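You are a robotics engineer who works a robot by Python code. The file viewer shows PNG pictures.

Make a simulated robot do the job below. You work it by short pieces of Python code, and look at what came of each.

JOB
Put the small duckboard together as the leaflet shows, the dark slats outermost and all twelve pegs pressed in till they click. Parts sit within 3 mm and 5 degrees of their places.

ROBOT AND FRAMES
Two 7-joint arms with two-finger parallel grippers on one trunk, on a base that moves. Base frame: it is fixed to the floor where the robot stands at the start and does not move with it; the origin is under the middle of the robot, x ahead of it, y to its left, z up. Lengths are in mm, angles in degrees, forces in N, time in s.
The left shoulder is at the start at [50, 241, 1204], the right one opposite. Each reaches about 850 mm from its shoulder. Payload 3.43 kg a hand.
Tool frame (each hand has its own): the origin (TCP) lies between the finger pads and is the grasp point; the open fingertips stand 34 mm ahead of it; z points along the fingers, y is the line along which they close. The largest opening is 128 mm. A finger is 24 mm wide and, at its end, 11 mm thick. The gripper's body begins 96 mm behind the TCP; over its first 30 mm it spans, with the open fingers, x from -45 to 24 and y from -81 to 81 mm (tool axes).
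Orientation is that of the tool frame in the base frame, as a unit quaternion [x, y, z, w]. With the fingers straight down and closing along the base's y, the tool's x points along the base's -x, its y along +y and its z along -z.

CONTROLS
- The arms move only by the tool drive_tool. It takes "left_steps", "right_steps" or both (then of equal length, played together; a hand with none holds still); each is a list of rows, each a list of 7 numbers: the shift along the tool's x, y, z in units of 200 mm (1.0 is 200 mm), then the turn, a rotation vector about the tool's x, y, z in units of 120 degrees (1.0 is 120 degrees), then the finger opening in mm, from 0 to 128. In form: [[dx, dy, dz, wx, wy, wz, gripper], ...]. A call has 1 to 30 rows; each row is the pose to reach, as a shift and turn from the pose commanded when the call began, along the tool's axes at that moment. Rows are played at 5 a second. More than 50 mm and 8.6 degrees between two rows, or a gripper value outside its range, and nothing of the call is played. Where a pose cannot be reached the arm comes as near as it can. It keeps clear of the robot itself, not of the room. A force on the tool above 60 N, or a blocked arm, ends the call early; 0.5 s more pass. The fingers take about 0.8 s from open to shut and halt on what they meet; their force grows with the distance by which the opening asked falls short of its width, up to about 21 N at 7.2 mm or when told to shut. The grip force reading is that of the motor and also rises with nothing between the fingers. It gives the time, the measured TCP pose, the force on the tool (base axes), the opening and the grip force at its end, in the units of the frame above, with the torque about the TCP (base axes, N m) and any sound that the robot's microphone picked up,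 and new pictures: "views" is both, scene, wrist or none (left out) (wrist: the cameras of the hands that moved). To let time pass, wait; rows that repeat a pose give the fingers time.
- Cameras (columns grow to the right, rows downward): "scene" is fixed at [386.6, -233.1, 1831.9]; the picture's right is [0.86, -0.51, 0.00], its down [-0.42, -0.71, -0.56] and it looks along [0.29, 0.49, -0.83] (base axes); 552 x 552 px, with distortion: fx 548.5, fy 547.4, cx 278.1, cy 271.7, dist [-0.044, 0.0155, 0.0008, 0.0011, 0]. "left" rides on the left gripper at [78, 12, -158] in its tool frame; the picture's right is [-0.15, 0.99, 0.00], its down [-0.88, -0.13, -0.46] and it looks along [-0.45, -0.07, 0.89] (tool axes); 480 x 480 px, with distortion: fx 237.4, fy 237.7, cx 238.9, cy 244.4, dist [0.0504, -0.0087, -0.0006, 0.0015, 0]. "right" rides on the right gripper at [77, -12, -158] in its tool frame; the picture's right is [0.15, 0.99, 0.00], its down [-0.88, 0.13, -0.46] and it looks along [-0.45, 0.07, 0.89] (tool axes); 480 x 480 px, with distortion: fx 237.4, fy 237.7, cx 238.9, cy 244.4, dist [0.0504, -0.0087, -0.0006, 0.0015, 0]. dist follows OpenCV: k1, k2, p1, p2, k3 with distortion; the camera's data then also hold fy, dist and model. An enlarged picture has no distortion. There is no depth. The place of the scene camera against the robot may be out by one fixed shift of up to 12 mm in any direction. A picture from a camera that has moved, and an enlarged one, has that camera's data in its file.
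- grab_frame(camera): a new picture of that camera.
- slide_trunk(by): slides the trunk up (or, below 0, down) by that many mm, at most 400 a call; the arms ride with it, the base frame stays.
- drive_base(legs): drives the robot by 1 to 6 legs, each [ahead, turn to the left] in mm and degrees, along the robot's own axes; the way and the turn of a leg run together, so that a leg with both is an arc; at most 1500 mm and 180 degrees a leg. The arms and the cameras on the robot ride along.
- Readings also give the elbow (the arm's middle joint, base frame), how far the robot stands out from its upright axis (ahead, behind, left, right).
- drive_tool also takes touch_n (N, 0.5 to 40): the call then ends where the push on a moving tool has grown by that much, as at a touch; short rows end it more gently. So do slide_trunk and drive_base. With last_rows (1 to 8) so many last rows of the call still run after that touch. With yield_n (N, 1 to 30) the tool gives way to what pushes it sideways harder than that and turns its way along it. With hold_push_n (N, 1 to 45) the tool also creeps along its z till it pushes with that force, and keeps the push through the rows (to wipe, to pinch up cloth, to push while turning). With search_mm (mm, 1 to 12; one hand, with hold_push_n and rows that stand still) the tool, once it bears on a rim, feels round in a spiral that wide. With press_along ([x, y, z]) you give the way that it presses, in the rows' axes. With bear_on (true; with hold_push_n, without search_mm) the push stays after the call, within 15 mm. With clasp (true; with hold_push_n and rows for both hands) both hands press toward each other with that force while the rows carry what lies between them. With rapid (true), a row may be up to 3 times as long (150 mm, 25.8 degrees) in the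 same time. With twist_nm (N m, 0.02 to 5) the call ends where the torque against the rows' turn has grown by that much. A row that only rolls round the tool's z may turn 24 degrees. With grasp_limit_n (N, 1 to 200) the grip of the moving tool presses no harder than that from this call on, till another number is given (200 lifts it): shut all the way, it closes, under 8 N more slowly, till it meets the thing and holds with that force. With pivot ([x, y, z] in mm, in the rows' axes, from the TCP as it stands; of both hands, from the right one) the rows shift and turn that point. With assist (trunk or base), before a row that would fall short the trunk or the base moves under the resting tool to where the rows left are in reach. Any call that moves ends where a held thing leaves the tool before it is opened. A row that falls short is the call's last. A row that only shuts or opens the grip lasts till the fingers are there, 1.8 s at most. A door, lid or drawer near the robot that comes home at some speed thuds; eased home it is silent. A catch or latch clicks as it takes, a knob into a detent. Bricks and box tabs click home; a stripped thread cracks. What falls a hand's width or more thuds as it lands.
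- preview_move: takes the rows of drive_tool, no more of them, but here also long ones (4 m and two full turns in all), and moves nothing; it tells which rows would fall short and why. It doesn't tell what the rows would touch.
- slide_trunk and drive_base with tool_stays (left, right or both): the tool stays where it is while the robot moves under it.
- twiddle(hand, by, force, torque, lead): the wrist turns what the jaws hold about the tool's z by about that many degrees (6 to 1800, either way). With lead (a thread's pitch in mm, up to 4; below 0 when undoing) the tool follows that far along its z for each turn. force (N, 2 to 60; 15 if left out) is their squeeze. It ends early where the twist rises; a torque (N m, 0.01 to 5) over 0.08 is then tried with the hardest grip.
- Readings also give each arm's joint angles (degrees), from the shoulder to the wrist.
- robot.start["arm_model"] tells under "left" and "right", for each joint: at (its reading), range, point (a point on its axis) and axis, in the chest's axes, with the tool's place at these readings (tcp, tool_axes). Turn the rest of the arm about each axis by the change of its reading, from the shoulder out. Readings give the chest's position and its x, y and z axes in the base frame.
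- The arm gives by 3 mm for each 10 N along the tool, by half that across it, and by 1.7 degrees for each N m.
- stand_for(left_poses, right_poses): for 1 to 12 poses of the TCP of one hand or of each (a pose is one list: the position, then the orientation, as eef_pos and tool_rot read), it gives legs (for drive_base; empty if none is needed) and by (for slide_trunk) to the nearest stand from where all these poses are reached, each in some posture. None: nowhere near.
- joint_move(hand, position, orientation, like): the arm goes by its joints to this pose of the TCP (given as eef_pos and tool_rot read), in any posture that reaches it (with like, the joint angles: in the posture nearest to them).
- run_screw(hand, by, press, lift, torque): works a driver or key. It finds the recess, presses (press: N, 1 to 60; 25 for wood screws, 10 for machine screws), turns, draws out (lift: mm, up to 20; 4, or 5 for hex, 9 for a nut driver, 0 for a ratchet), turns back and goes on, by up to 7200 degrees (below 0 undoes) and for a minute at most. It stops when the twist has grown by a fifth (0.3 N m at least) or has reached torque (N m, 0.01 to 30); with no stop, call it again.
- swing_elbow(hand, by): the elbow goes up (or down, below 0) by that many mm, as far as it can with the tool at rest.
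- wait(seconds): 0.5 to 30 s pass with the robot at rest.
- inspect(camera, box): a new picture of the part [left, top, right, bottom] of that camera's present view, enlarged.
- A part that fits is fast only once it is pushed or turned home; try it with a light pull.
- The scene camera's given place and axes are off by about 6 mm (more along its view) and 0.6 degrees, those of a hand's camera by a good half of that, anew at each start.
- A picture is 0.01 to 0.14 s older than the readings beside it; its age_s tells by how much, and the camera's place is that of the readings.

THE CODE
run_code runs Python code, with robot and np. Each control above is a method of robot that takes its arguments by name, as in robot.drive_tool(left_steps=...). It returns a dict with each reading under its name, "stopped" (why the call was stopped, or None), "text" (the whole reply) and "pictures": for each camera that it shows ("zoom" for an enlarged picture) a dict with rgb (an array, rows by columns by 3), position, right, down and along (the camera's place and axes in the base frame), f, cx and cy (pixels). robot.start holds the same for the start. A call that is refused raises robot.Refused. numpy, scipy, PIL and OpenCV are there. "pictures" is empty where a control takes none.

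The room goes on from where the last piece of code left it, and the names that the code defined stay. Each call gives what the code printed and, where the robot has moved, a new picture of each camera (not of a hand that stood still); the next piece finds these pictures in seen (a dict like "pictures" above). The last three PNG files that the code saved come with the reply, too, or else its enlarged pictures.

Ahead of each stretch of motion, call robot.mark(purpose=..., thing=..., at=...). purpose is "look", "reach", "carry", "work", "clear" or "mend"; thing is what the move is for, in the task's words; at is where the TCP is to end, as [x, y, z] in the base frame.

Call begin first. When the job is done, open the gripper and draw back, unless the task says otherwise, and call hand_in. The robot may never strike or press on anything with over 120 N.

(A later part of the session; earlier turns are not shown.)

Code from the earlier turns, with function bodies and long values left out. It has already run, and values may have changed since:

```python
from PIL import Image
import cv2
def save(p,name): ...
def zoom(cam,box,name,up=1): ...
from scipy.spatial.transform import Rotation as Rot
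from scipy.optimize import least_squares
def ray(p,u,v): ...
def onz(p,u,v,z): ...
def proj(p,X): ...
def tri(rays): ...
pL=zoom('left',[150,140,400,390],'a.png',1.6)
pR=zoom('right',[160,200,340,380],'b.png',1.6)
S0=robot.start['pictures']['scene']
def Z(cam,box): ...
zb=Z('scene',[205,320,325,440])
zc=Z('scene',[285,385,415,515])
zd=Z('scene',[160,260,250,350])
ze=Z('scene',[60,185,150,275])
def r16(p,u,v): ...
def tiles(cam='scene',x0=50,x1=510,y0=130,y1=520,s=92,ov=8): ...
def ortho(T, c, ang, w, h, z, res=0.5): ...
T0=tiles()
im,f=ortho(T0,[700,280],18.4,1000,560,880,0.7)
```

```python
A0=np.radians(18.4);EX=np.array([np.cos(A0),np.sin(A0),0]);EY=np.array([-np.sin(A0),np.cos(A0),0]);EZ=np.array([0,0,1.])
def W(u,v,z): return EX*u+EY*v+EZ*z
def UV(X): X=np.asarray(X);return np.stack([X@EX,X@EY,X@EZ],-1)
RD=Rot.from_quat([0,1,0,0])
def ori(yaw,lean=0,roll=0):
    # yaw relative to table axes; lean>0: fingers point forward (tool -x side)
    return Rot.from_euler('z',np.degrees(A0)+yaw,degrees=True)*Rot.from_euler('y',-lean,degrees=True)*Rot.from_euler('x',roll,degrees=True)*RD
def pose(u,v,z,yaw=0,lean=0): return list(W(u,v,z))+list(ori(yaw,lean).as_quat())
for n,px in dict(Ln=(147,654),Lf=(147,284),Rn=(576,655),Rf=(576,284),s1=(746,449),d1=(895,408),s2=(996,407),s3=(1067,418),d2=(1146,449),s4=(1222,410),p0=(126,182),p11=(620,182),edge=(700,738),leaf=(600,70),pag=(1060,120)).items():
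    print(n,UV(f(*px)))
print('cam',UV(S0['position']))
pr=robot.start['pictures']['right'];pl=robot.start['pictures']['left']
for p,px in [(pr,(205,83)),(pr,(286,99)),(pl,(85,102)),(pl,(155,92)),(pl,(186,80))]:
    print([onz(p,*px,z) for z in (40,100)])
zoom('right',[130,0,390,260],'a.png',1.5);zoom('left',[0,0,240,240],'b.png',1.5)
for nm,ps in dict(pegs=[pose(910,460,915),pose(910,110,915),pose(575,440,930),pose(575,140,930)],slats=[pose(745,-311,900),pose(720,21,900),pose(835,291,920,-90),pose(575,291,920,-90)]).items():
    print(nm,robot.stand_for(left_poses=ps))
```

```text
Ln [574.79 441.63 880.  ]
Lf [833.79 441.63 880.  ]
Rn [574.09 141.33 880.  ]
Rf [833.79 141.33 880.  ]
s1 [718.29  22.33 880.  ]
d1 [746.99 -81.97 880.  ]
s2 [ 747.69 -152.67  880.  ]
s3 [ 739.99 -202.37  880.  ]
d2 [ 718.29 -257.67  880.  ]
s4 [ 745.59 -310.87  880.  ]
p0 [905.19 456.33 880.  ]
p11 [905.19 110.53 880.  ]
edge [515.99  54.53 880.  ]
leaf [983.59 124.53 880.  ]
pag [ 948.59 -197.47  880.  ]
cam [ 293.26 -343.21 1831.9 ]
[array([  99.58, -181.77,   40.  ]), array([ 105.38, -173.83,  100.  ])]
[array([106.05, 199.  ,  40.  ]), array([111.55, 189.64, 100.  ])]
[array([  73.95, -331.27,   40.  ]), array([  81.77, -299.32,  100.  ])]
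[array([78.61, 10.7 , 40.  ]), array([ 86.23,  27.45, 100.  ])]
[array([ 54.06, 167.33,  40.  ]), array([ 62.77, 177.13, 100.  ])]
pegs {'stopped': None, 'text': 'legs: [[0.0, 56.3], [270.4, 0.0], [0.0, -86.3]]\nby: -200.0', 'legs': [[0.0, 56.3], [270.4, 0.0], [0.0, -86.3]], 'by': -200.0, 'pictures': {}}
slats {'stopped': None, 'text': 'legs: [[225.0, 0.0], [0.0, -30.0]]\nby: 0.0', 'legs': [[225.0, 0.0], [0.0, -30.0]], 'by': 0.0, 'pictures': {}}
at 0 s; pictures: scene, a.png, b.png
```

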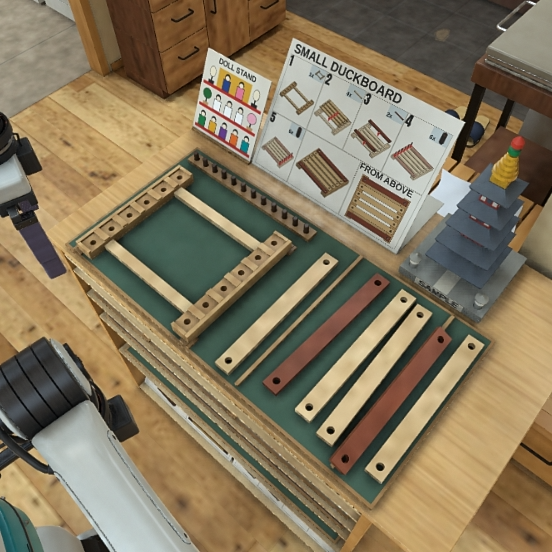

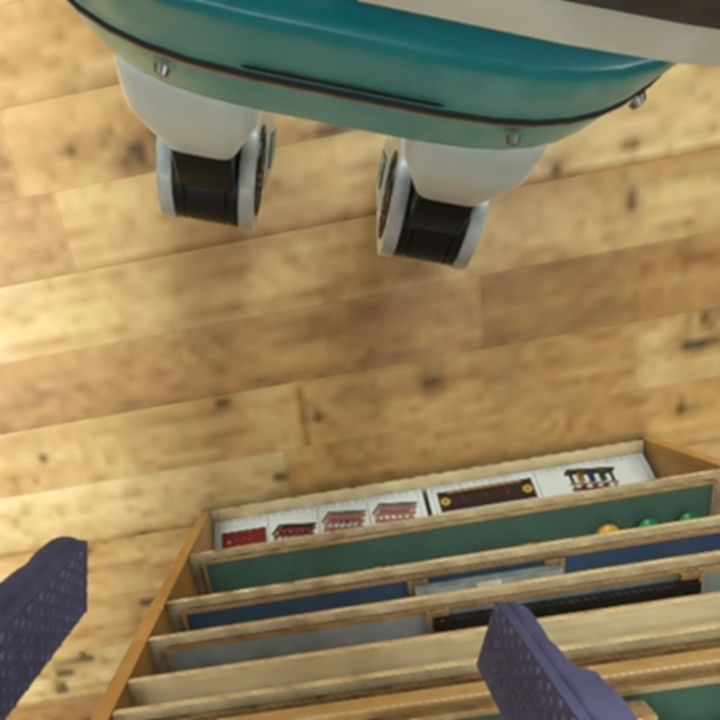

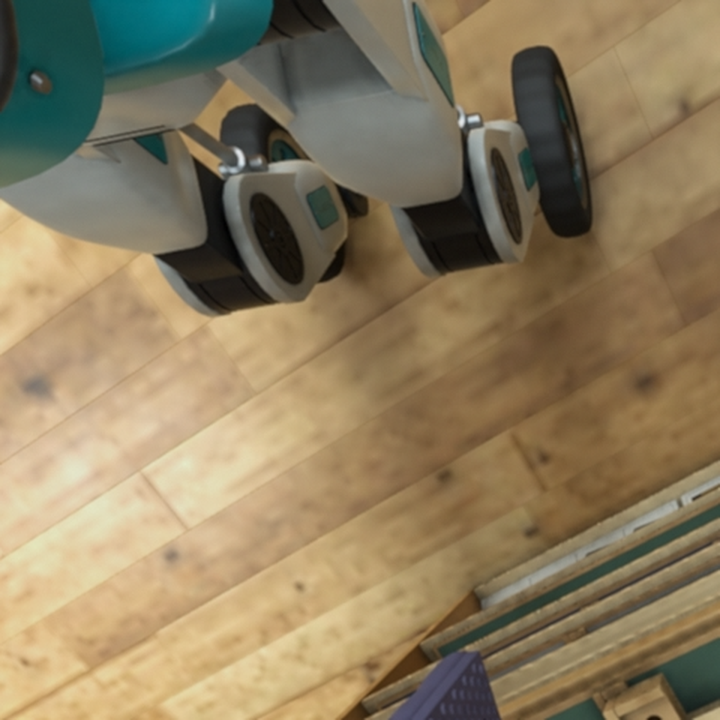

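```python
a=Z('right',[130,0,390,260]);b=Z('left',[0,0,240,240])
r15=lambda p,u,v:ray(p,u/1.5,v/1.5)
print(tri([r15(a,205,224),r15(b,228,312)]),tri([r15(a,425,264),r15(b,465,270)]))
print('chest',tri([r15(a,161,68),r15(b,38,82)]),tri([r15(a,640,100),r15(b,38,82)]),tri([r15(a,513,138),r15(b,38,82)]))
print('wheel',onz(b,570/1.5,236/1.5,100))
for px in [(205,512),(645,437)]:
    print([UV(onz(a,px[0]/1.5,px[1]/1.5,z)) for z in (0,100,300,500)])
print(robot.start['text'])
```

```text
(array([ 141.71, -128.66,  477.29]), [np.float64(5.554094766105673), np.float64(5.554094766105593)]) (array([139.47, 127.15, 446.46]), [np.float64(6.981355824121189), np.float64(6.981355824121196)])
chest (array([   6.83, -153.77,  588.06]), [np.float64(39.2074127458379), np.float64(39.20741274583787)]) (array([116.65, 124.77, 995.99]), [np.float64(5.4316099763792405), np.float64(5.431609976379251)]) (array([111.58,  88.93, 942.54]), [np.float64(18.64529215357461), np.float64(18.64529215357462)])
wheel [ 70.88 196.86 100.  ]
[array([ 520.97, -337.67,    0.  ]), array([ 498.36, -318.61,  100.  ]), array([ 453.14, -280.5 ,  300.  ]), array([ 407.92, -242.39,  500.  ])]
[array([527.7 , 544.12,   0.  ]), array([504.59, 498.38, 100.  ]), array([458.39, 406.91, 300.  ]), array([412.18, 315.43, 500.  ])]
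t: 0.0
left_eef_pos: [328.7, 377.2, 1232.6]
left_tool_rot: [0.001, 1.0, 0.0, 0.0]
left_force: [-0.8, -0.6, 0.2]
left_ft_torque: [-0.03, 0.0, 0.05]
left_width: 128.2
left_grasp_force: 0.0
left_joint angles: [3.7, 127.6, 20.9, 104.0, 133.2, -100.7, 24.2]
left_elbow: [56.9, 482.5, 1399.0]
right_eef_pos: [304.1, 4.7, 1205.1]
right_tool_rot: [0.001, 1.0, 0.0, 0.0]
right_force: [0.0, -0.2, 0.7]
right_ft_torque: [0.03, -0.04, -0.02]
right_width: 127.8
right_grasp_force: 0.0
right_joint angles: [110.6, 8.5, -65.5, 99.1, -63.6, 111.9, -79.6]
right_elbow: [337.5, -270.4, 1320.4]
trunk travel left (down, up): [-375.0, 26.0]
robot x, y, heading: [1.2, -1.7, 0.2]
stands out: [400.0, 280.0, 556.0, 326.0]
chest position: [-0.1, 1.3, 1203.8]
chest axes: [[1.0, 0.0, 0.0], [0.0, 1.0, 0.0], [0.0, 0.0, 1.0]]
at 0 s; pictures: 058_zoom.png, 059_zoom.png
```

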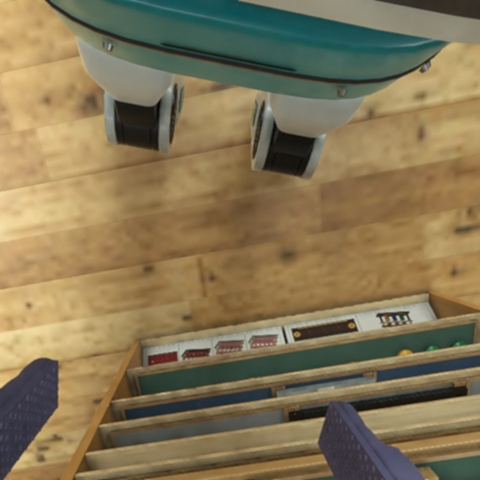

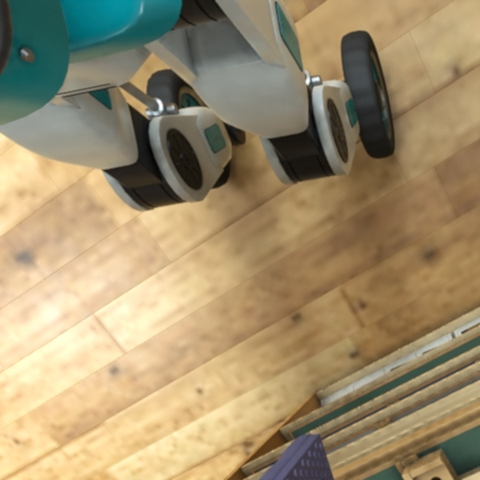

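```python
from scipy import ndimage as ndi
def zoom_at(cam,X,s=92,ref=None):
    ref=ref or (S0 if cam=='scene' else robot.grab_frame(camera=cam)['pictures'][cam])
    u,v=proj(ref,X)[0];n=ref['rgb'].shape[0]
    l=int(np.clip(u-s/2,0,n-s));t=int(np.clip(v-s/2,0,n-s))
    return Z(cam,[l,t,l+s,t+s])
def samp(p,X):
    sh=X.shape[:-1];uv=proj(p,X.reshape(-1,3))
    g=np.asarray(p['rgb']).astype(float)
    return np.stack([ndi.map_coordinates(g[...,k],[uv[:,1],uv[:,0]],order=1,mode='nearest') for k in range(3)],-1).reshape(*sh,3)
def fitcirc(p,X,r0,win=2.0,sign=1,it=3,e1=None,e2=None,angs=None):
    e1=EX if e1 is None else e1;e2=EY if e2 is None else e2
    X=np.array(X,float);th=np.radians(np.arange(0,360,4.) if angs is None else angs);r=r0
    for k in range(it):
        w=win if k==0 else min(win,1.0)
        rr=np.arange(r-w,r+w+.01,0.05)
        D=np.cos(th)[:,None]*e1+np.sin(th)[:,None]*e2
        I=samp(p,X+D[:,None,:]*rr[None,:,None]).mean(-1)
        G=sign*ndi.gaussian_filter1d(I,4,axis=1,order=1)
        j=G.argmax(1);ok=(j>0)&(j<len(rr)-1)
        P=np.stack([np.cos(th),np.sin(th)],1)*rr[j][:,None]
        s=least_squares(lambda q:np.linalg.norm(P[ok]-q[:2],axis=1)-q[2],[0,0,r],loss='cauchy',f_scale=0.15)
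        X=X+e1*s.x[0]+e2*s.x[1];r=s.x[2]
    return X,r,np.median(np.abs(s.fun))
HP={}
for i,v in enumerate([654,580,506,432,358,284]): HP['L%d'%i]=(147,v);HP['R%d'%i]=(576,v)
HP.update(s1n=(747,664),s1f=(744,234),d1n=(884,623),d1f=(906,192),s2n=(995,622),s2f=(997,191),s3n=(1074,634),s3f=(1060,202),s4n=(1221,626),s4f=(1223,194),d2n=(1145,667),d2f=(1147,231))
H0={};ZP={}
for n,px in HP.items():
    X=f(*px);p=zoom_at('scene',X);ZP[n]=p
    X,r,e=fitcirc(p,X,7);H0[n]=X;print(n,UV(X),round(r,2),round(e,2))
for s in ['s1','d1','s2','s3','d2','s4']: print(s,np.linalg.norm(H0[s+'n']-H0[s+'f']))
for i in range(6): print(i,np.linalg.norm(H0['L%d'%i]-H0['R%d'%i]))
im,_=ortho([ZP['R0']],W(574,141,0),18.4,110,110,880,0.125);Image.fromarray(im).save('a.png')
im,_=ortho([ZP['s3f']],W(880,-190,0),18.4,130,110,880,0.125);Image.fromarray(im).save('b.png')
im,_=ortho([ZP['d2n']],W(570,-257,0),18.4,130,110,880,0.125);Image.fromarray(im).save('c.png')
```

```text
L0 [574.75 441.92 880.  ] 6.83 0.05
R0 [574.02 141.84 880.  ] 6.89 0.04
L1 [626.59 442.04 880.  ] 6.84 0.04
R1 [626.05 141.85 880.  ] 6.89 0.05
L2 [678.44 441.97 880.  ] 6.86 0.05
R2 [678.14 141.7  880.  ] 6.9 0.01
L3 [730.37 442.07 880.  ] 6.85 0.05
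R3 [730.18 141.58 880.  ] 6.91 0.05
L4 [782.3  442.02 880.  ] 6.88 0.05
R4 [782.37 141.4  880.  ] 6.92 0.05
L5 [834.31 442.06 880.  ] 6.88 0.05
R5 [834.53 141.32 880.  ] 6.93 0.05
s1n [567.72  21.72 880.  ] 7.24 0.05
s1f [869.13  23.61 880.  ] 7.28 0.05
d1n [596.6  -73.96 880.  ] 7.27 0.05
d1f [898.17 -89.52 880.  ] 7.29 0.05
s2n [ 597.13 -151.86  880.  ] 7.28 0.05
s2f [ 899.31 -153.23  880.  ] 7.29 0.05
s3n [ 589.01 -207.38  880.  ] 7.28 0.0
s3f [ 891.14 -197.74  880.  ] 7.3 0.05
s4n [ 594.5  -309.88  880.  ] 7.29 0.05
s4f [ 897.31 -311.53  880.  ] 7.31 0.05
d2n [ 566.22 -256.99  880.  ] 7.13 0.33
d2f [ 870.   -258.72  880.  ] 6.88 0.41
s1 301.41725747285875
d1 301.96675331548437
s2 302.17981636895473
s3 302.2831613159688
d2 303.7792486488187
s4 302.8149268697026
0 300.0801576556613
1 300.1953160048253
2 300.2653017613084
3 300.48732186722305
4 300.6150335400608
5 300.73389197188703
at 0 s; pictures: a.png, b.png, c.png
```

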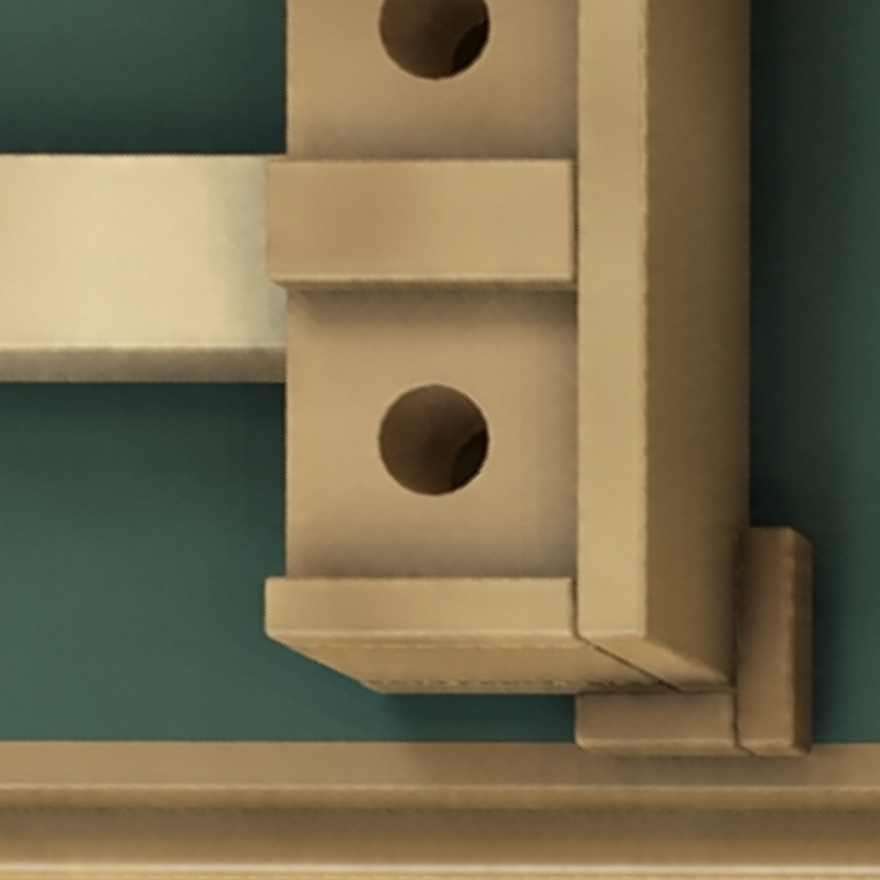

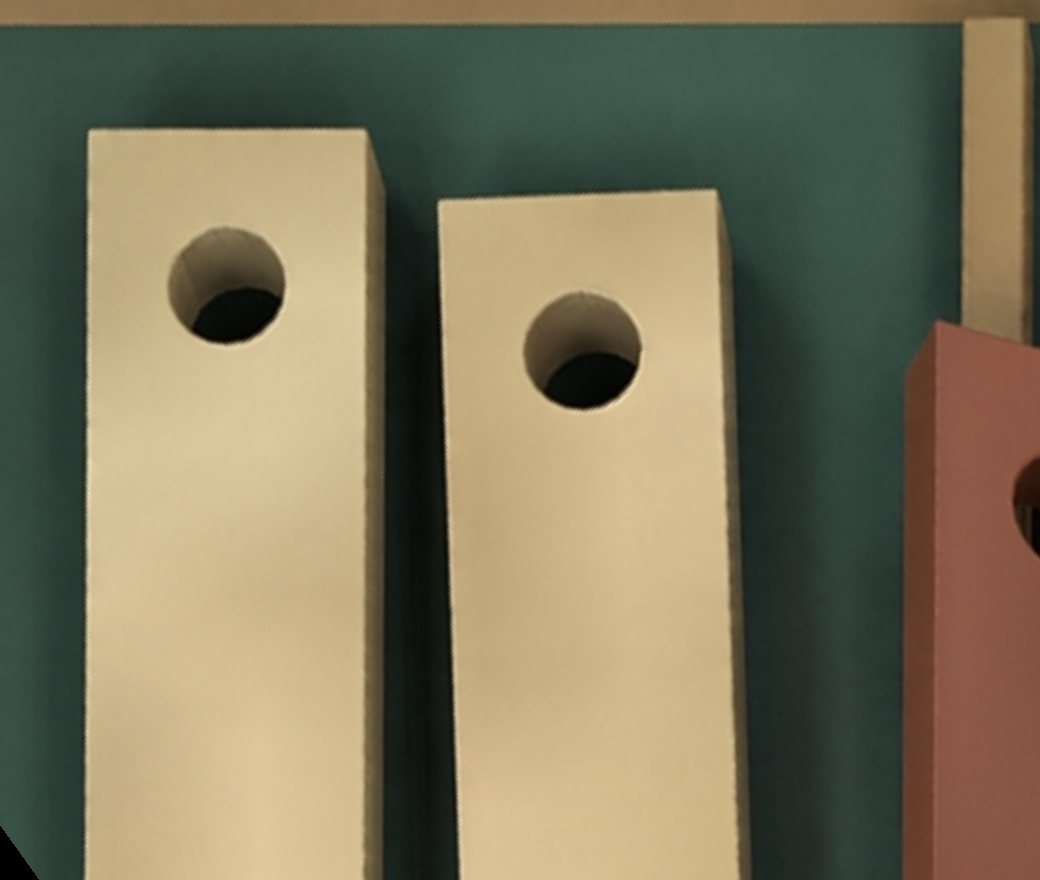

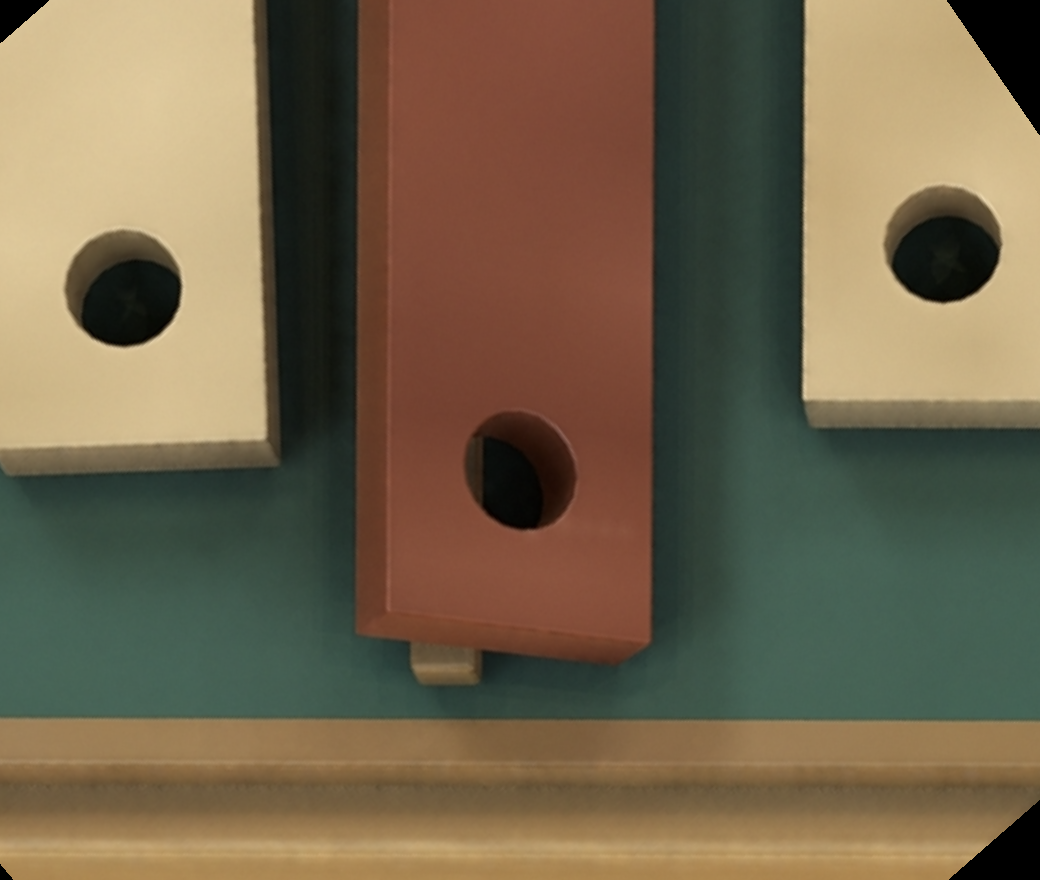

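```python
C0=np.array(S0['position'])
RAY0={n:(H0[n]-C0)/np.linalg.norm(H0[n]-C0) for n in H0}
def hit(d,z,C=C0): return C+d*(z-C[2])/d[2]
def res(q,zs=880):
    R=Rot.from_rotvec(EX*q[0]+EY*q[1]);zf,D,P,uc,vc,a=q[2:]
    r=[]
    e1=np.array([np.cos(a),np.sin(a)]);e2=np.array([-e1[1],e1[0]])
    for i in range(6):
        for s,sg in (('L',1),('R',-1)):
            r+=list(UV(hit(R.apply(RAY0[s+str(i)]),zf))[:2]-(np.array([uc,vc])+e1*P*(i-2.5)+e2*sg*D/2))
    for s in ['s1','d1','s2','s3','s4']:
        r.append(np.linalg.norm(hit(R.apply(RAY0[s+'n']),zs)-hit(R.apply(RAY0[s+'f']),zs))-D)
    return np.array(r)
s=least_squares(res,[0,0,890,300,52,704,291,0],x_scale=[.01,.01,10,10,1,10,10,.01]);print(np.degrees(s.x[:2]),s.x[2:7],np.degrees(s.x[7]));print(s.fun)
J=s.jac;print(np.sqrt(np.diag(np.linalg.inv(J.T@J)))*0.05*np.array([57,57,1,1,1,1,1,57]))
zp=zoom_at('scene',W(905,110,880));im,_=ortho([zp],W(905,130,0),18.4,110,110,880,0.125);Image.fromarray(im).save('a.png')
im,_=ortho([ZP['L0']],W(574,441,0),18.4,110,110,880,0.125);Image.fromarray(im).save('b.png')
```

```text
[0.68 0.42] [890.82 300.83  51.5  694.63 299.14] -0.3378884710934279
[-0.01 -0.05 -0.   -0.04  0.01  0.05  0.    0.07 -0.01 -0.04  0.04  0.03  0.01  0.05 -0.03  0.02 -0.01 -0.02  0.01 -0.05  0.01  0.01 -0.02 -0.02  0.02 -0.01
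 -0.02 -0.02  0.03]
[0.03 0.02 0.67 0.09 0.04 0.56 0.24 0.01]
at 0 s; pictures: a.png, b.png
```

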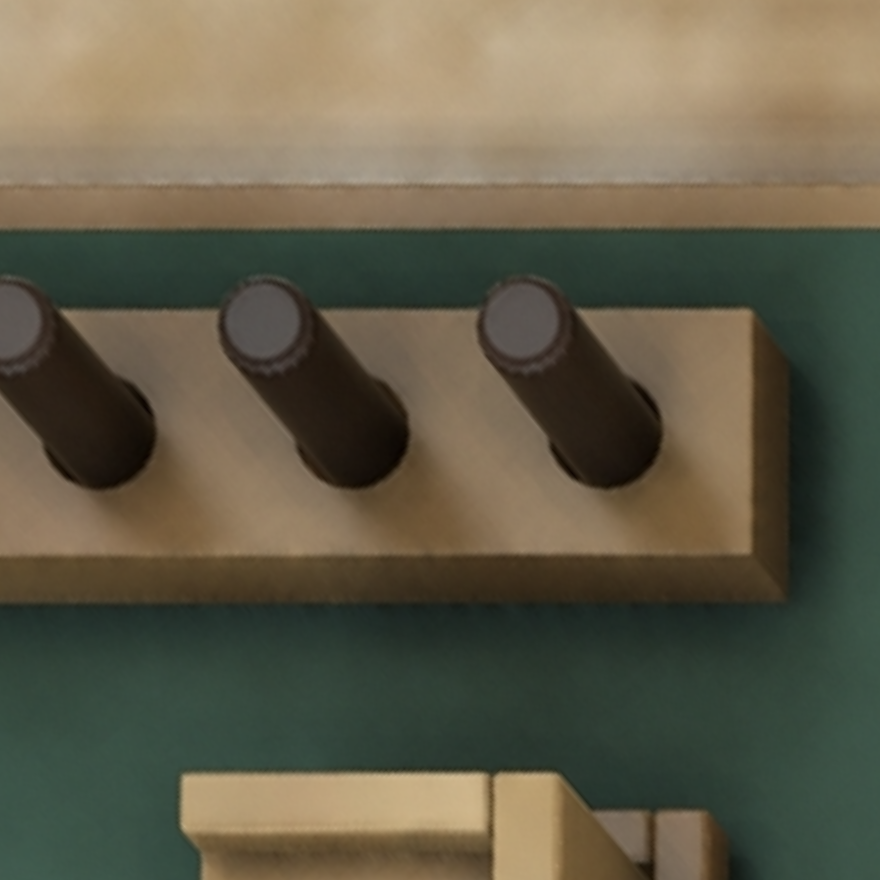

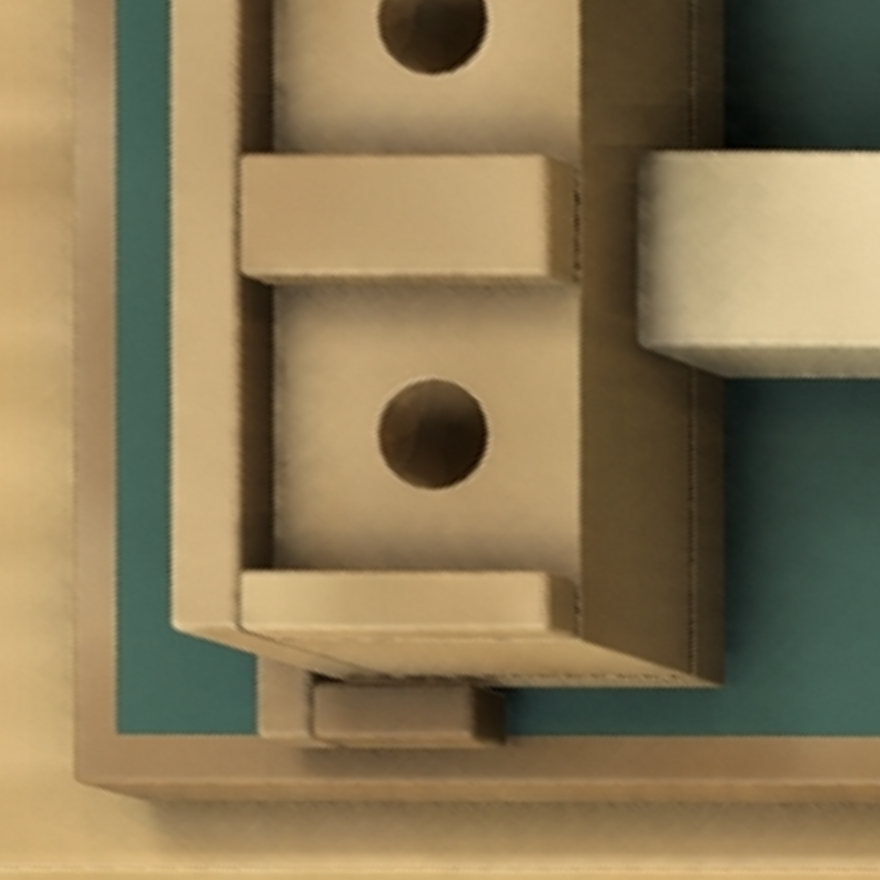

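```python
RC=Rot.from_rotvec(EX*s.x[0]+EY*s.x[1]);FIT0=s.x.copy()
AM=robot.start['arm_model']
def fk(h,q,full=False):
    m=AM[h];R=np.eye(3);t=np.zeros(3);pts=[]
    for i in range(7):
        a=np.array(m['axis'][i]);p=np.array(m['point'][i]);pts.append(R@p+t)
        Ri=Rot.from_rotvec(a/np.linalg.norm(a)*np.radians(q[i]-m['at'][i])).as_matrix()
        t=R@(p-Ri@p)+t;R=R@Ri
    P=R@np.array(m['tcp'])+t;M=R@np.array(m['tool_axes']).T
    return (P,M,pts) if full else (P,M)
def ik(h,P,R,q0,w=0.02,elb=None):
    lo,hi=np.array(AM[h]['range']).T
    def r(q):
        p,M,pts=fk(h,q,True)
        e=[p-P,200*Rot.from_matrix(M@R.as_matrix().T).as_rotvec(),w*(q-q0)]
        if elb is not None: e.append([0.1*(pts[3][2]-elb)])
        return np.concatenate(e)
    s=least_squares(r,np.clip(q0,lo+.1,hi-.1),bounds=(lo,hi));return s.x,np.linalg.norm(s.fun[:6]),fk(h,s.x,True)[2][3]
def chest(st,X,R):
    u,v,hd=st;Rb=Rot.from_euler('z',hd+18.4,degrees=True)
    return Rb.inv().apply(X-W(u,v,1204)),Rb.inv()*R
tg=dict(s1=(710,32,905,0),s4=(735,-300,905,0),d2=(710,-247,905,0),far=(823,299,930,-90),near=(566,299,930,-90),hi=(700,150,1000,-45))
for q0 in ([80,40,60,90,0,0,0],[80,40,-60,90,-60,90,0],[80,40,60,90,60,90,0],[80,40,60,90,-120,-90,0],[80,40,-60,90,120,-90,0],AM['left']['at']):
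    print(q0)
    for n,t in tg.items():
        q,e,el=ik('left',*chest((266,-88,-18.4),W(*t[:3]),ori(t[3])),np.array(q0,float));print('  ',n,q.round(),round(e,1),el.round())
```

```text
[80, 40, 60, 90, 0, 0, 0]
   s1 [125. -23. 147. 116.  73.  51. 130.] 39.5 [298. 130. 151.]
   s4 [ 83.  -3. -91.  59. -96.  86. -99.] 0.0 [356. 203. -38.]
   d2 [ 83.   8. -92.  79. -96.  86. -90.] 0.0 [357. 266. -39.]
   far [121.  12. 133.  87.  46.  50.  38.] 0.0 [314. 321. 143.]
   near [160.  25. 121. 139.  29.  11.  17.] 0.0 [154. 388. 253.]
   hi [ 76. -23.  70. 120.  93. 115.  59.] 40.6 [336. 137. -62.]
[80, 40, -60, 90, -60, 90, 0]
   s1 [  73.   61.  -82.  120. -101.   88. -102.] 0.0 [213. 501. -48.]
   s4 [ 84.  -3. -93.  59. -94.  85. -99.] 0.0 [356. 203. -34.]
   d2 [ 83.   8. -92.  79. -96.  86. -90.] 0.0 [357. 266. -38.]
   far [ 68.  83. -72.  87. -93.  86. 113.] 0.0 [106. 546. -16.]
   near [ 73. 129. -91. 139. -94.  73. 119.] 0.0 [-122.  494.   52.]
   hi [  73.   84.  -66.  126.  -87.   97. -165.] 0.0 [103. 547.  -7.]
[80, 40, 60, 90, 60, 90, 0]
   s1 [125. -23. 147. 116.  73.  51. 130.] 39.5 [298. 130. 151.]
   s4 [ 94. -23. 147.  36.  66.  79. 172.] 147.5 [340. 130.   3.]
   d2 [ 97. -23. 147.  46.  64.  83. 172.] 146.2 [339. 130.  20.]
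   far [84. -3. 91. 87. 96. 89. 24.] 0.0 [359. 246. -30.]
   near [ 80.  -5.  94. 139. 101.  94. -25.] 0.0 [355. 232. -57.]
   hi [138. -23. 135. 126.  59.  52.  79.] 0.0 [254. 133. 208.]
[80, 40, 60, 90, -120, -90, 0]
   s1 [ 125.  -23.  147.  116. -107.  -51.  -50.] 39.4 [298. 130. 151.]
   s4 [  83.  -23.  147.    2. -136.  -91.   40.] 74.8 [335. 130. -52.]
   d2 [  82.  -23.  147.    2. -140.  -98.   41.] 90.3 [335. 130. -56.]
   far [114.   4. 122. 106. -90. -53. 172.] 64.6 [335. 277. 118.]
   near [ 91.  -4. 100. 139. -83. -82. 153.] 0.0 [361. 240.   4.]
   hi [  76.  -23.   70.  119.  -87. -115. -121.] 40.6 [336. 137. -62.]
[80, 40, -60, 90, 120, -90, 0]
   s1 [ 65.  60. -74. 120.  77. -92.  77.] 0.0 [209. 499. -67.]
   s4 [ 82.  -3. -89.  59.  82. -87.  81.] 0.0 [355. 203. -43.]
   d2 [ 79.   8. -86.  79.  78. -90.  89.] 0.0 [354. 266. -60.]
   far [ 68.  83. -73.  87.  87. -86. -67.] 0.0 [107. 546. -16.]
   near [ 70. 129. -89. 139.  87. -71. -61.] 0.0 [-119.  494.   63.]
   hi [ 74.  84. -66. 126.  93. -97.  15.] 0.0 [102. 547.  -7.]
[3.73, 127.56, 20.92, 103.99, 133.25, -100.7, 24.22]
   s1 [-49. 144.  23. 120. 106. -43.  75.] 0.0 [254. 417. 154.]
   s4 [-66. 147.  55. 111.  99. -37.  89.] 162.0 [300. 396.  99.]
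   d2 [-66. 147.  54. 113.  99. -41.  91.] 122.3 [300. 396.  99.]
   far [-36. 109.  13.  87. 107. -67. -70.] 0.0 [127. 533.  72.]
   near [ 24. 136. -68. 139.  99. -39. -63.] 0.0 [-29. 471. 194.]
   hi [-14. 112.  10. 126. 105. -74.  12.] 0.0 [ 98. 528. 109.]
at 0 s; pictures: none, as the robot has not moved
```

```python
CAL=dict(R=RC,C=C0.copy())
def cs(p):
    q=dict(p);q['position']=CAL['C']
    for k in ('right','down','along'): q[k]=CAL['R'].apply(np.array(p[k],float))
    return q
ZS=880.;ZF=FIT0[2];D=FIT0[3]
H={n:hit(RC.apply(RAY0[n]),ZF if n[0] in 'LR' else ZS) for n in RAY0}
for n in H:
    if n[0] not in 'LR' : print(n,UV(H[n]))
Sc=cs(S0)
# peg tops
PG=[]
for i in range(12):
    X=f(101+i*(608.5-101)/11,162);p=zoom_at('scene',X)
    X,r,e=fitcirc(p,X,4.3,win=1.5,sign=-1);d=RC.apply((X-C0)/np.linalg.norm(X-C0))
    PG.append((d,p));print(i,UV(hit(d,900)),round(r,2),round(e,2))
im,g=ortho([cs(PG[11][1])],W(895,135,0),18.06,90,70,880,0.1);Image.fromarray(im).save('a.png')
im,g2=ortho([cs(PG[0][1])],W(895,455,0),18.06,90,70,880,0.1);Image.fromarray(im).save('b.png')
im,g3=ortho([cs(ZP['d2f'])],W(860,-250,0),18.06,90,70,880,0.1);Image.fromarray(im).save('c.png')
```

```text
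s1n [561.39  33.97 880.  ]
s1f [862.24  35.   880.  ]
d1n [589.92 -62.34 880.  ]
d1f [890.3  -78.58 880.  ]
s2n [ 590.16 -140.53  880.  ]
s2f [ 890.96 -142.35  880.  ]
s3n [ 581.85 -196.14  880.  ]
s3f [ 882.52 -186.84  880.  ]
s4n [ 586.94 -298.64  880.  ]
s4f [ 887.79 -300.37  880.  ]
d2n [ 558.96 -245.77  880.  ]
d2f [ 861.09 -247.7   880.  ]
0 [902.65 472.82 900.  ] 4.62 0.05
1 [902.45 440.86 900.  ] 4.67 0.06
2 [902.26 408.8  900.  ] 4.69 0.05
3 [902.1  376.92 900.  ] 4.65 0.05
4 [901.87 345.13 900.  ] 4.65 0.05
5 [901.68 313.14 900.  ] 4.67 0.05
6 [901.53 281.27 900.  ] 4.64 0.05
7 [901.25 249.23 900.  ] 4.65 0.05
8 [901.1  217.37 900.  ] 4.63 0.05
9 [900.95 185.62 900.  ] 4.64 0.04
10 [900.71 153.59 900.  ] 4.62 0.05
11 [900.54 121.66 900.  ] 4.64 0.05
at 0 s; pictures: a.png, b.png, c.png
```

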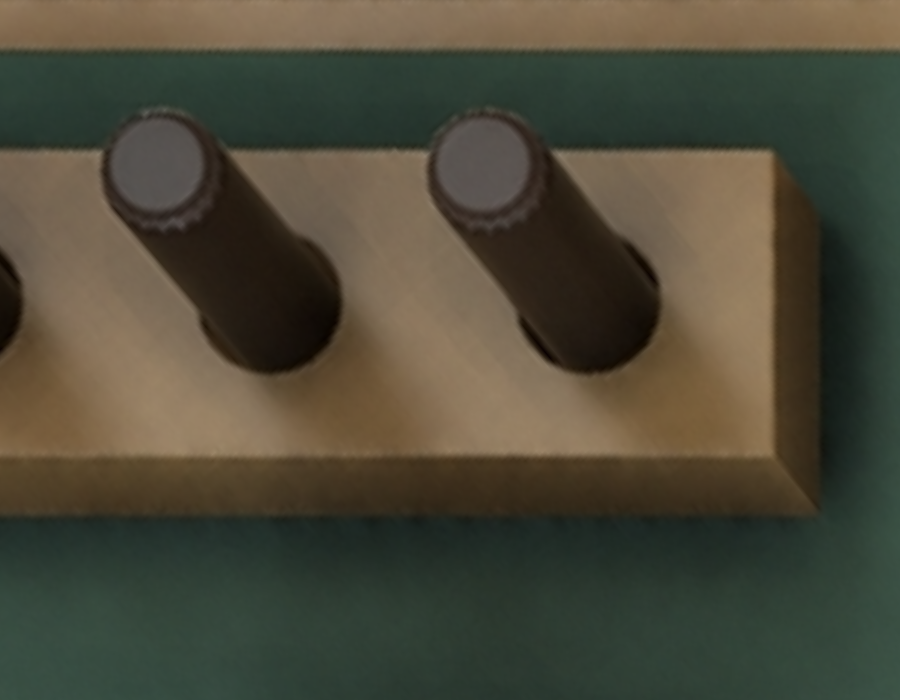

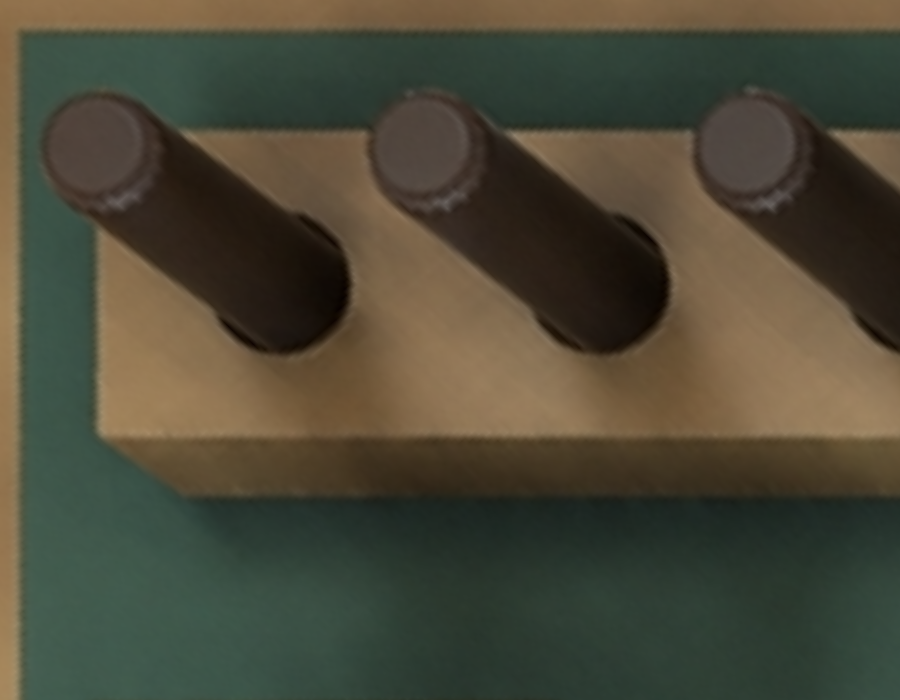

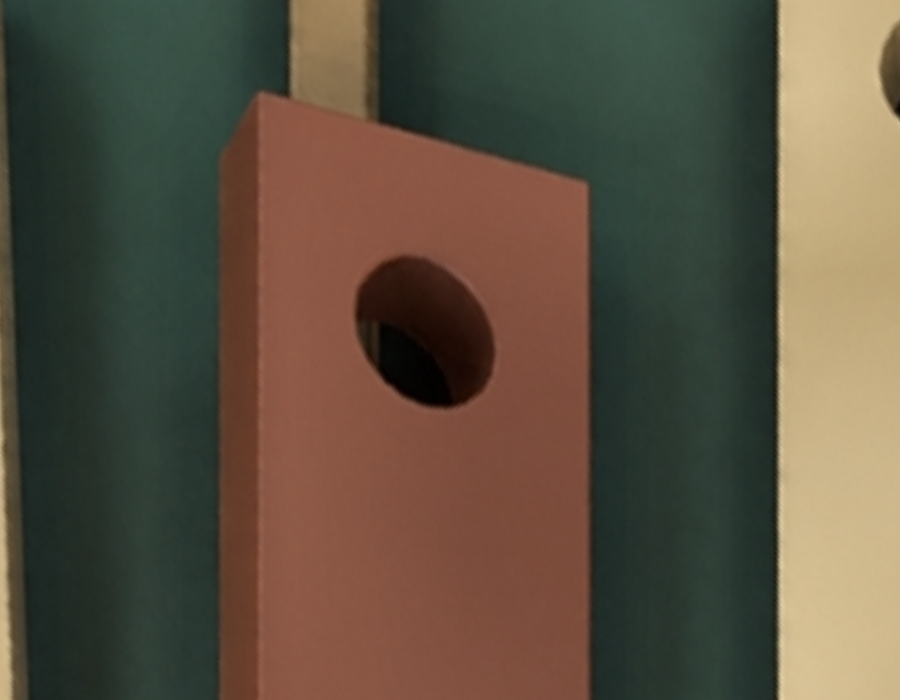

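```python
robot.mark(purpose='reach',thing='light slat',at=[593,377,1232])
r=robot.drive_base(legs=[[265,0]]);print(r['text'])
```

```text
t: 6.2
left_eef_pos: [574.0, 374.9, 1232.0]
left_tool_rot: [0.002, 1.0, 0.0, 0.0]
left_force: [-0.4, 0.5, -0.8]
left_ft_torque: [0.0, 0.0, -0.01]
left_width: 128.2
left_grasp_force: 0.1
left_joint angles: [3.7, 127.6, 20.9, 104.0, 133.2, -100.7, 24.2]
left_elbow: [303.7, 481.1, 1396.5]
right_eef_pos: [549.6, 3.9, 1204.7]
right_tool_rot: [0.002, 1.0, 0.0, 0.0]
right_force: [-0.3, -0.2, -0.9]
right_ft_torque: [0.02, 0.0, 0.0]
right_width: 127.8
right_grasp_force: 0.0
right_joint angles: [110.6, 8.5, -65.5, 99.1, -63.6, 111.9, -79.6]
right_elbow: [582.3, -269.4, 1320.8]
trunk travel left (down, up): [-375.0, 26.0]
robot x, y, heading: [244.2, -0.4, -0.4]
stands out: [400.0, 280.0, 556.0, 326.0]
chest position: [244.6, 0.0, 1203.6]
chest axes: [[1.0, -0.003, 0.0], [0.003, 1.0, 0.0], [0.0, 0.0, 1.0]]
stops so far: 1
stopped in leg 1: the robot was blocked (the scanner: something stands in the base's way); the commanded pose is now the measured one
at 6 s; pictures: scene, right, left
```

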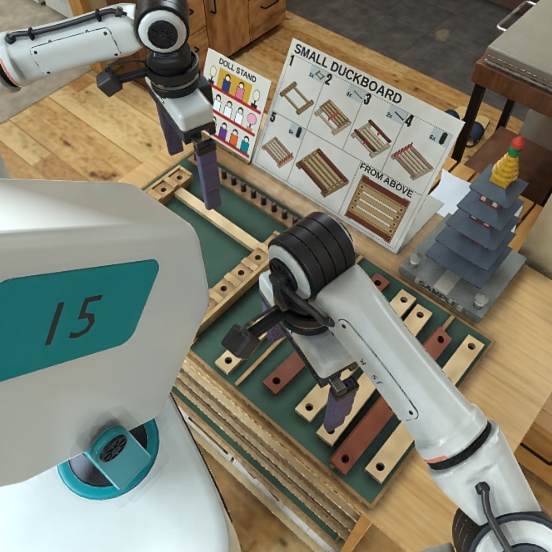

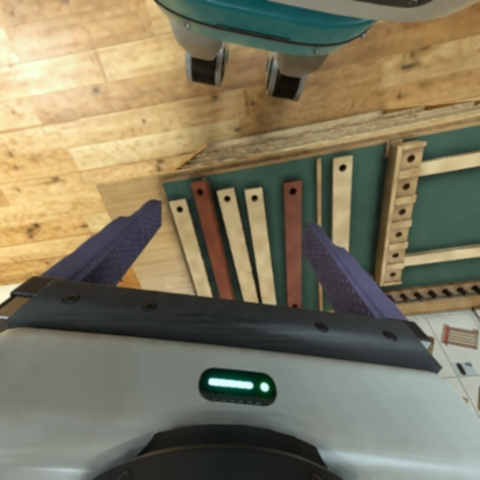

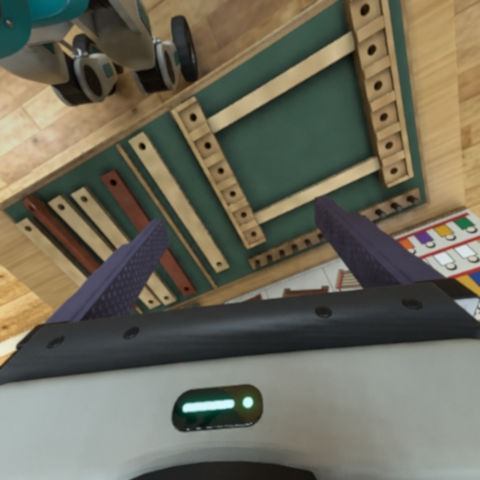

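```python
LAST=r
def axes(p): return np.stack([p['right'],p['down'],p['along']],1).astype(float)
def withpose(p,Rm,C):
    q=dict(p);q['position']=np.array(C);q['right'],q['down'],q['along']=Rm[:,0],Rm[:,1],Rm[:,2];return q
def orth(M):
    u,_,vt=np.linalg.svd(M);return u@vt
def coarse(p,X,R=14,r=6.5):
    g=np.arange(-R-12,R+12.01,.5);U,V=np.meshgrid(g,g,indexing='ij')
    I=np.log(samp(p,X+U[...,None]*EX+V[...,None]*EY).mean(-1)+8)
    k=np.arange(-11,11.01,.5);a,b=np.meshgrid(k,k);d=np.hypot(a,b)
    K=(d<r)/(d<r).sum()-((d>r+1)&(d<11))/((d>r+1)&(d<11)).sum()
    F=cv2.filter2D(I,-1,K);F[np.hypot(U,V)>R]=9
    i=np.unravel_index(F.argmin(),F.shape);return X+U[i]*EX+V[i]*EY,-F[i]
def observe(cam,pts,Rm,C,R=6,s=80,verbose=False,rad=None):
    """pts: name->3D point (S frame). returns name->(unit ray in camera axes, radius, err, contrast)"""
    base=withpose(robot.grab_frame(camera=cam)['pictures'][cam],Rm,C);out={}
    for n,X in pts.items():
        if (X-C)@Rm[:,2]<20: continue
        u,v=proj(base,X)[0]
        if not(4<u<476 and 4<v<476): continue
        p=withpose(zoom_at(cam,X,s,base),Rm,C)
        r0=(rad or {}).get(n,6.8 if n[0] in 'LR' else 7.25)
        Y,c=coarse(p,X,R,r0-.3)
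        try: Y,rr,e=fitcirc(p,Y,r0,win=2.0)
        except Exception as ex: continue
        ok=c>0.3 and abs(rr-r0)<0.6 and e<0.25
        if verbose: print(n,UV(Y-X)[:2],round(rr,2),round(e,2),round(c,2),ok)
        if ok: d=Rm.T@(Y-C);out[n]=d/np.linalg.norm(d)
    return out,base
def pnp(obs,pts,Rm,C,prior=None):
    def rs(x):
        R=Rot.from_rotvec(x[:3]).as_matrix()@Rm;c=C+x[3:]
        e=[]
        for n,d in obs.items():
            w=R.T@(pts[n]-c);e+=list((w[:2]/w[2]-d[:2]/d[2])*237)
        if prior: e+=list(x[:3]/np.radians(prior[0])*0.05)+list(x[3:]/prior[1]*0.05)
        return np.array(e)
    s=least_squares(rs,np.zeros(6),x_scale=[.01]*3+[3]*3,loss='soft_l1',f_scale=0.15)
    cov=np.linalg.pinv(s.jac.T@s.jac)*0.05**2
    return Rot.from_rotvec(s.x[:3]).as_matrix()@Rm,C+s.x[3:],dict(zip(obs,s.fun[:2*len(obs)].reshape(-1,2))),np.sqrt(np.diag(cov))*[57,57,57,1,1,1]
pl=seen['left'];pts={n:H[n] for n in H if n[:2]!='d2'}
obs,b=observe('left',pts,orth(axes(pl)),pl['position'],R=16,verbose=True)
Rm,C,e,sd=pnp(obs,pts,orth(axes(pl)),pl['position']);print(C-pl['position'],np.degrees(Rot.from_matrix(Rm@orth(axes(pl)).T).as_rotvec()),sd);print(e)
save(b,'a.png')
```

```text
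L0 [-16.72  -4.44] 7.03 0.05 1.32 True
R0 [-15.06 -10.51] 6.29 0.16 0.77 True
L1 [-15.28  -4.57] 7.0 0.05 1.57 True
R1 [-14.09 -12.05] 6.17 0.11 0.97 False
L2 [-13.84  -4.52] 7.0 0.05 1.43 True
R2 [-13.86 -12.51] 6.88 0.03 1.27 True
L3 [-12.53  -4.66] 6.97 0.05 1.37 True
R3 [-12.64 -12.38] 6.86 0.04 1.45 True
L4 [-11.26  -4.67] 6.97 0.05 1.33 True
R4 [-11.61 -12.25] 6.86 0.05 1.45 True
L5 [-9.86 -4.68] 6.97 0.05 1.29 True
R5 [-10.53 -12.17] 6.85 0.05 1.38 True
s1n [-12.1  -11.12] 8.24 0.33 0.6 False
s1f [-10.21 -14.52] 7.24 0.06 1.18 True
d1n [-12.38 -11.86] 7.76 0.38 0.36 False
d1f [ -9.97 -15.96] 7.02 0.05 0.78 True
s2n [-10.59 -12.09] 7.94 0.29 0.34 False
s2f [-10.08 -16.78] 7.05 0.05 0.6 True
s3n [-9.46 12.27] 7.71 0.31 0.45 False
s3f [ -9.19 -14.03] 6.58 0.39 0.53 False
s4n [-8.82 10.91] 6.8 0.28 0.28 False
s4f [-0.39 15.71] 7.07 0.32 0.05 False
[  8.63  17.52 -11.95] [-0.28 -0.29 -0.05] [0.03 0.04 0.01 0.33 0.31 0.13]
{'L0': array([-0.02,  0.06]), 'R0': array([-1.27, -0.08]), 'L1': array([0.04, 0.01]), 'L2': array([-0.03,  0.01]), 'R2': array([ 0.04, -0.02]), 'L3': array([0.03, 0.  ]), 'R3': array([ 0.  , -0.03]), 'L4': array([0.02, 0.03]), 'R4': array([-0.01,  0.02]), 'L5': array([-0.01, -0.02]), 'R5': array([-0.01,  0.01]), 's1f': array([ 0.13, -0.02]), 'd1f': array([0.02, 0.01]), 's2f': array([-0.,  0.])}
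at 6 s; pictures: a.png
```

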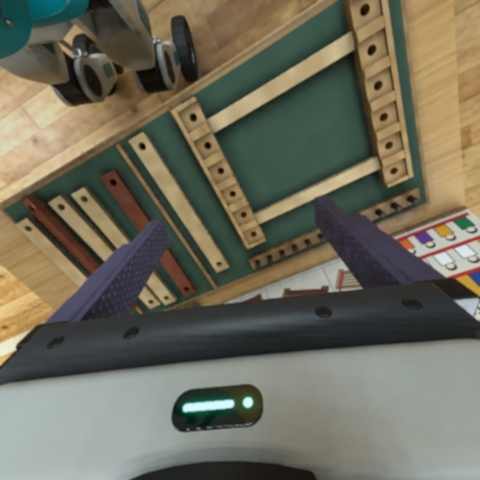

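```python
LOG=[]
obs,b=observe('left',pts,Rm,C,R=3)
Rm,C,e,sd=pnp(obs,pts,Rm,C);print(C-pl['position'],np.degrees(Rot.from_matrix(Rm@orth(axes(pl)).T).as_rotvec()),sd);print(e)
LOG.append(dict(cam='left',Rm=Rm,C=C,sd=sd,P=np.array(r['left_eef_pos']),Q=np.array(r['left_tool_rot']),pR=orth(axes(pl)),pC=np.array(pl['position']),obs=obs))
pr=seen['right']
Rm2,C2=orth(axes(pr)),pr['position']+np.array([10,17,-10])
obs2,b=observe('right',pts,Rm2,C2,R=14)
Rm2,C2,e,sd=pnp(obs2,pts,Rm2,C2);obs2,b=observe('right',pts,Rm2,C2,R=3);Rm2,C2,e,sd=pnp(obs2,pts,Rm2,C2)
print(C2-pr['position'],np.degrees(Rot.from_matrix(Rm2@orth(axes(pr)).T).as_rotvec()),sd);print(e)
for h,p in (('left',pl),('right',pr)):
    Rt=Rot.from_quat(r[h+'_tool_rot']);print(Rt.inv().apply(p['position']-np.array(r[h+'_eef_pos'])),Rt.as_matrix().T@axes(p))
    p=robot.start['pictures'][h];Rt=Rot.from_quat(robot.start[h+'_tool_rot']);print(Rt.inv().apply(p['position']-np.array(robot.start[h+'_eef_pos'])))
print(repr(r['left_tool_rot']),repr(r['left_eef_pos']),np.array(pl['right']).tolist())
zoom('left',[100,160,220,280],'a.png',1.6);zoom('left',[280,170,400,290],'b.png',1.6);zoom('scene',[150,110,260,220],'c.png',1.6)
```

```text
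[  8.25  17.58 -12.2 ] [-0.27 -0.34 -0.05] [0.01 0.02 0.   0.19 0.14 0.06]
{'L0': array([ 0.  , -0.02]), 'R0': array([-0.06,  0.01]), 'L1': array([ 0.05, -0.02]), 'R1': array([ 0.  , -0.03]), 'L2': array([-0.02, -0.01]), 'R2': array([-0.03, -0.02]), 'L3': array([ 0., -0.]), 'R3': array([-0.06, -0.01]), 'L4': array([0.01, 0.05]), 'R4': array([-0.09,  0.02]), 'L5': array([-0.04,  0.  ]), 'R5': array([-0.07,  0.05]), 's1n': array([ 0.13, -0.01]), 's1f': array([ 0.08, -0.02]), 'd1n': array([ 0.08, -0.  ]), 'd1f': array([0.07, 0.01]), 's2n': array([ 0.06, -0.01]), 's2f': array([0.03, 0.  ]), 's3n': array([-0.03, -0.02]), 's3f': array([-0.  ,  0.03]), 's4n': array([-0.08,  0.02])}
[-0.11  7.09 -2.53] [0.23 0.08 0.29] [0.04 0.03 0.01 0.31 0.33 0.2 ]
{'R0': array([-0.02, -0.02]), 'R1': array([0.05, 0.01]), 'R2': array([-0.,  0.]), 'R3': array([0.01, 0.  ]), 'R4': array([-0.03,  0.01]), 'R5': array([-0.01,  0.01]), 's1n': array([-0.04,  0.  ]), 'd1n': array([-0.01,  0.01]), 'd1f': array([ 0.02, -0.01]), 's2n': array([ 0.05, -0.02]), 's3n': array([-0., -0.]), 's4n': array([-0.01,  0.01])}
[  78.14   10.29 -159.3 ] [[-0.15 -0.88 -0.45]
 [ 0.99 -0.13 -0.07]
 [-0.   -0.46  0.89]]
[  78.72   10.44 -157.6 ]
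[  76.05  -11.8  -156.3 ] [[ 0.15 -0.88 -0.45]
 [ 0.99  0.13  0.07]
 [ 0.   -0.45  0.89]]
[  76.98  -11.85 -155.8 ]
[0.002, 1.0, 0.0, 0.0] [574.0, 374.9, 1232.0] [0.1497, 0.9887, 0.0005]
at 6 s; pictures: a.png, b.png, c.png
```

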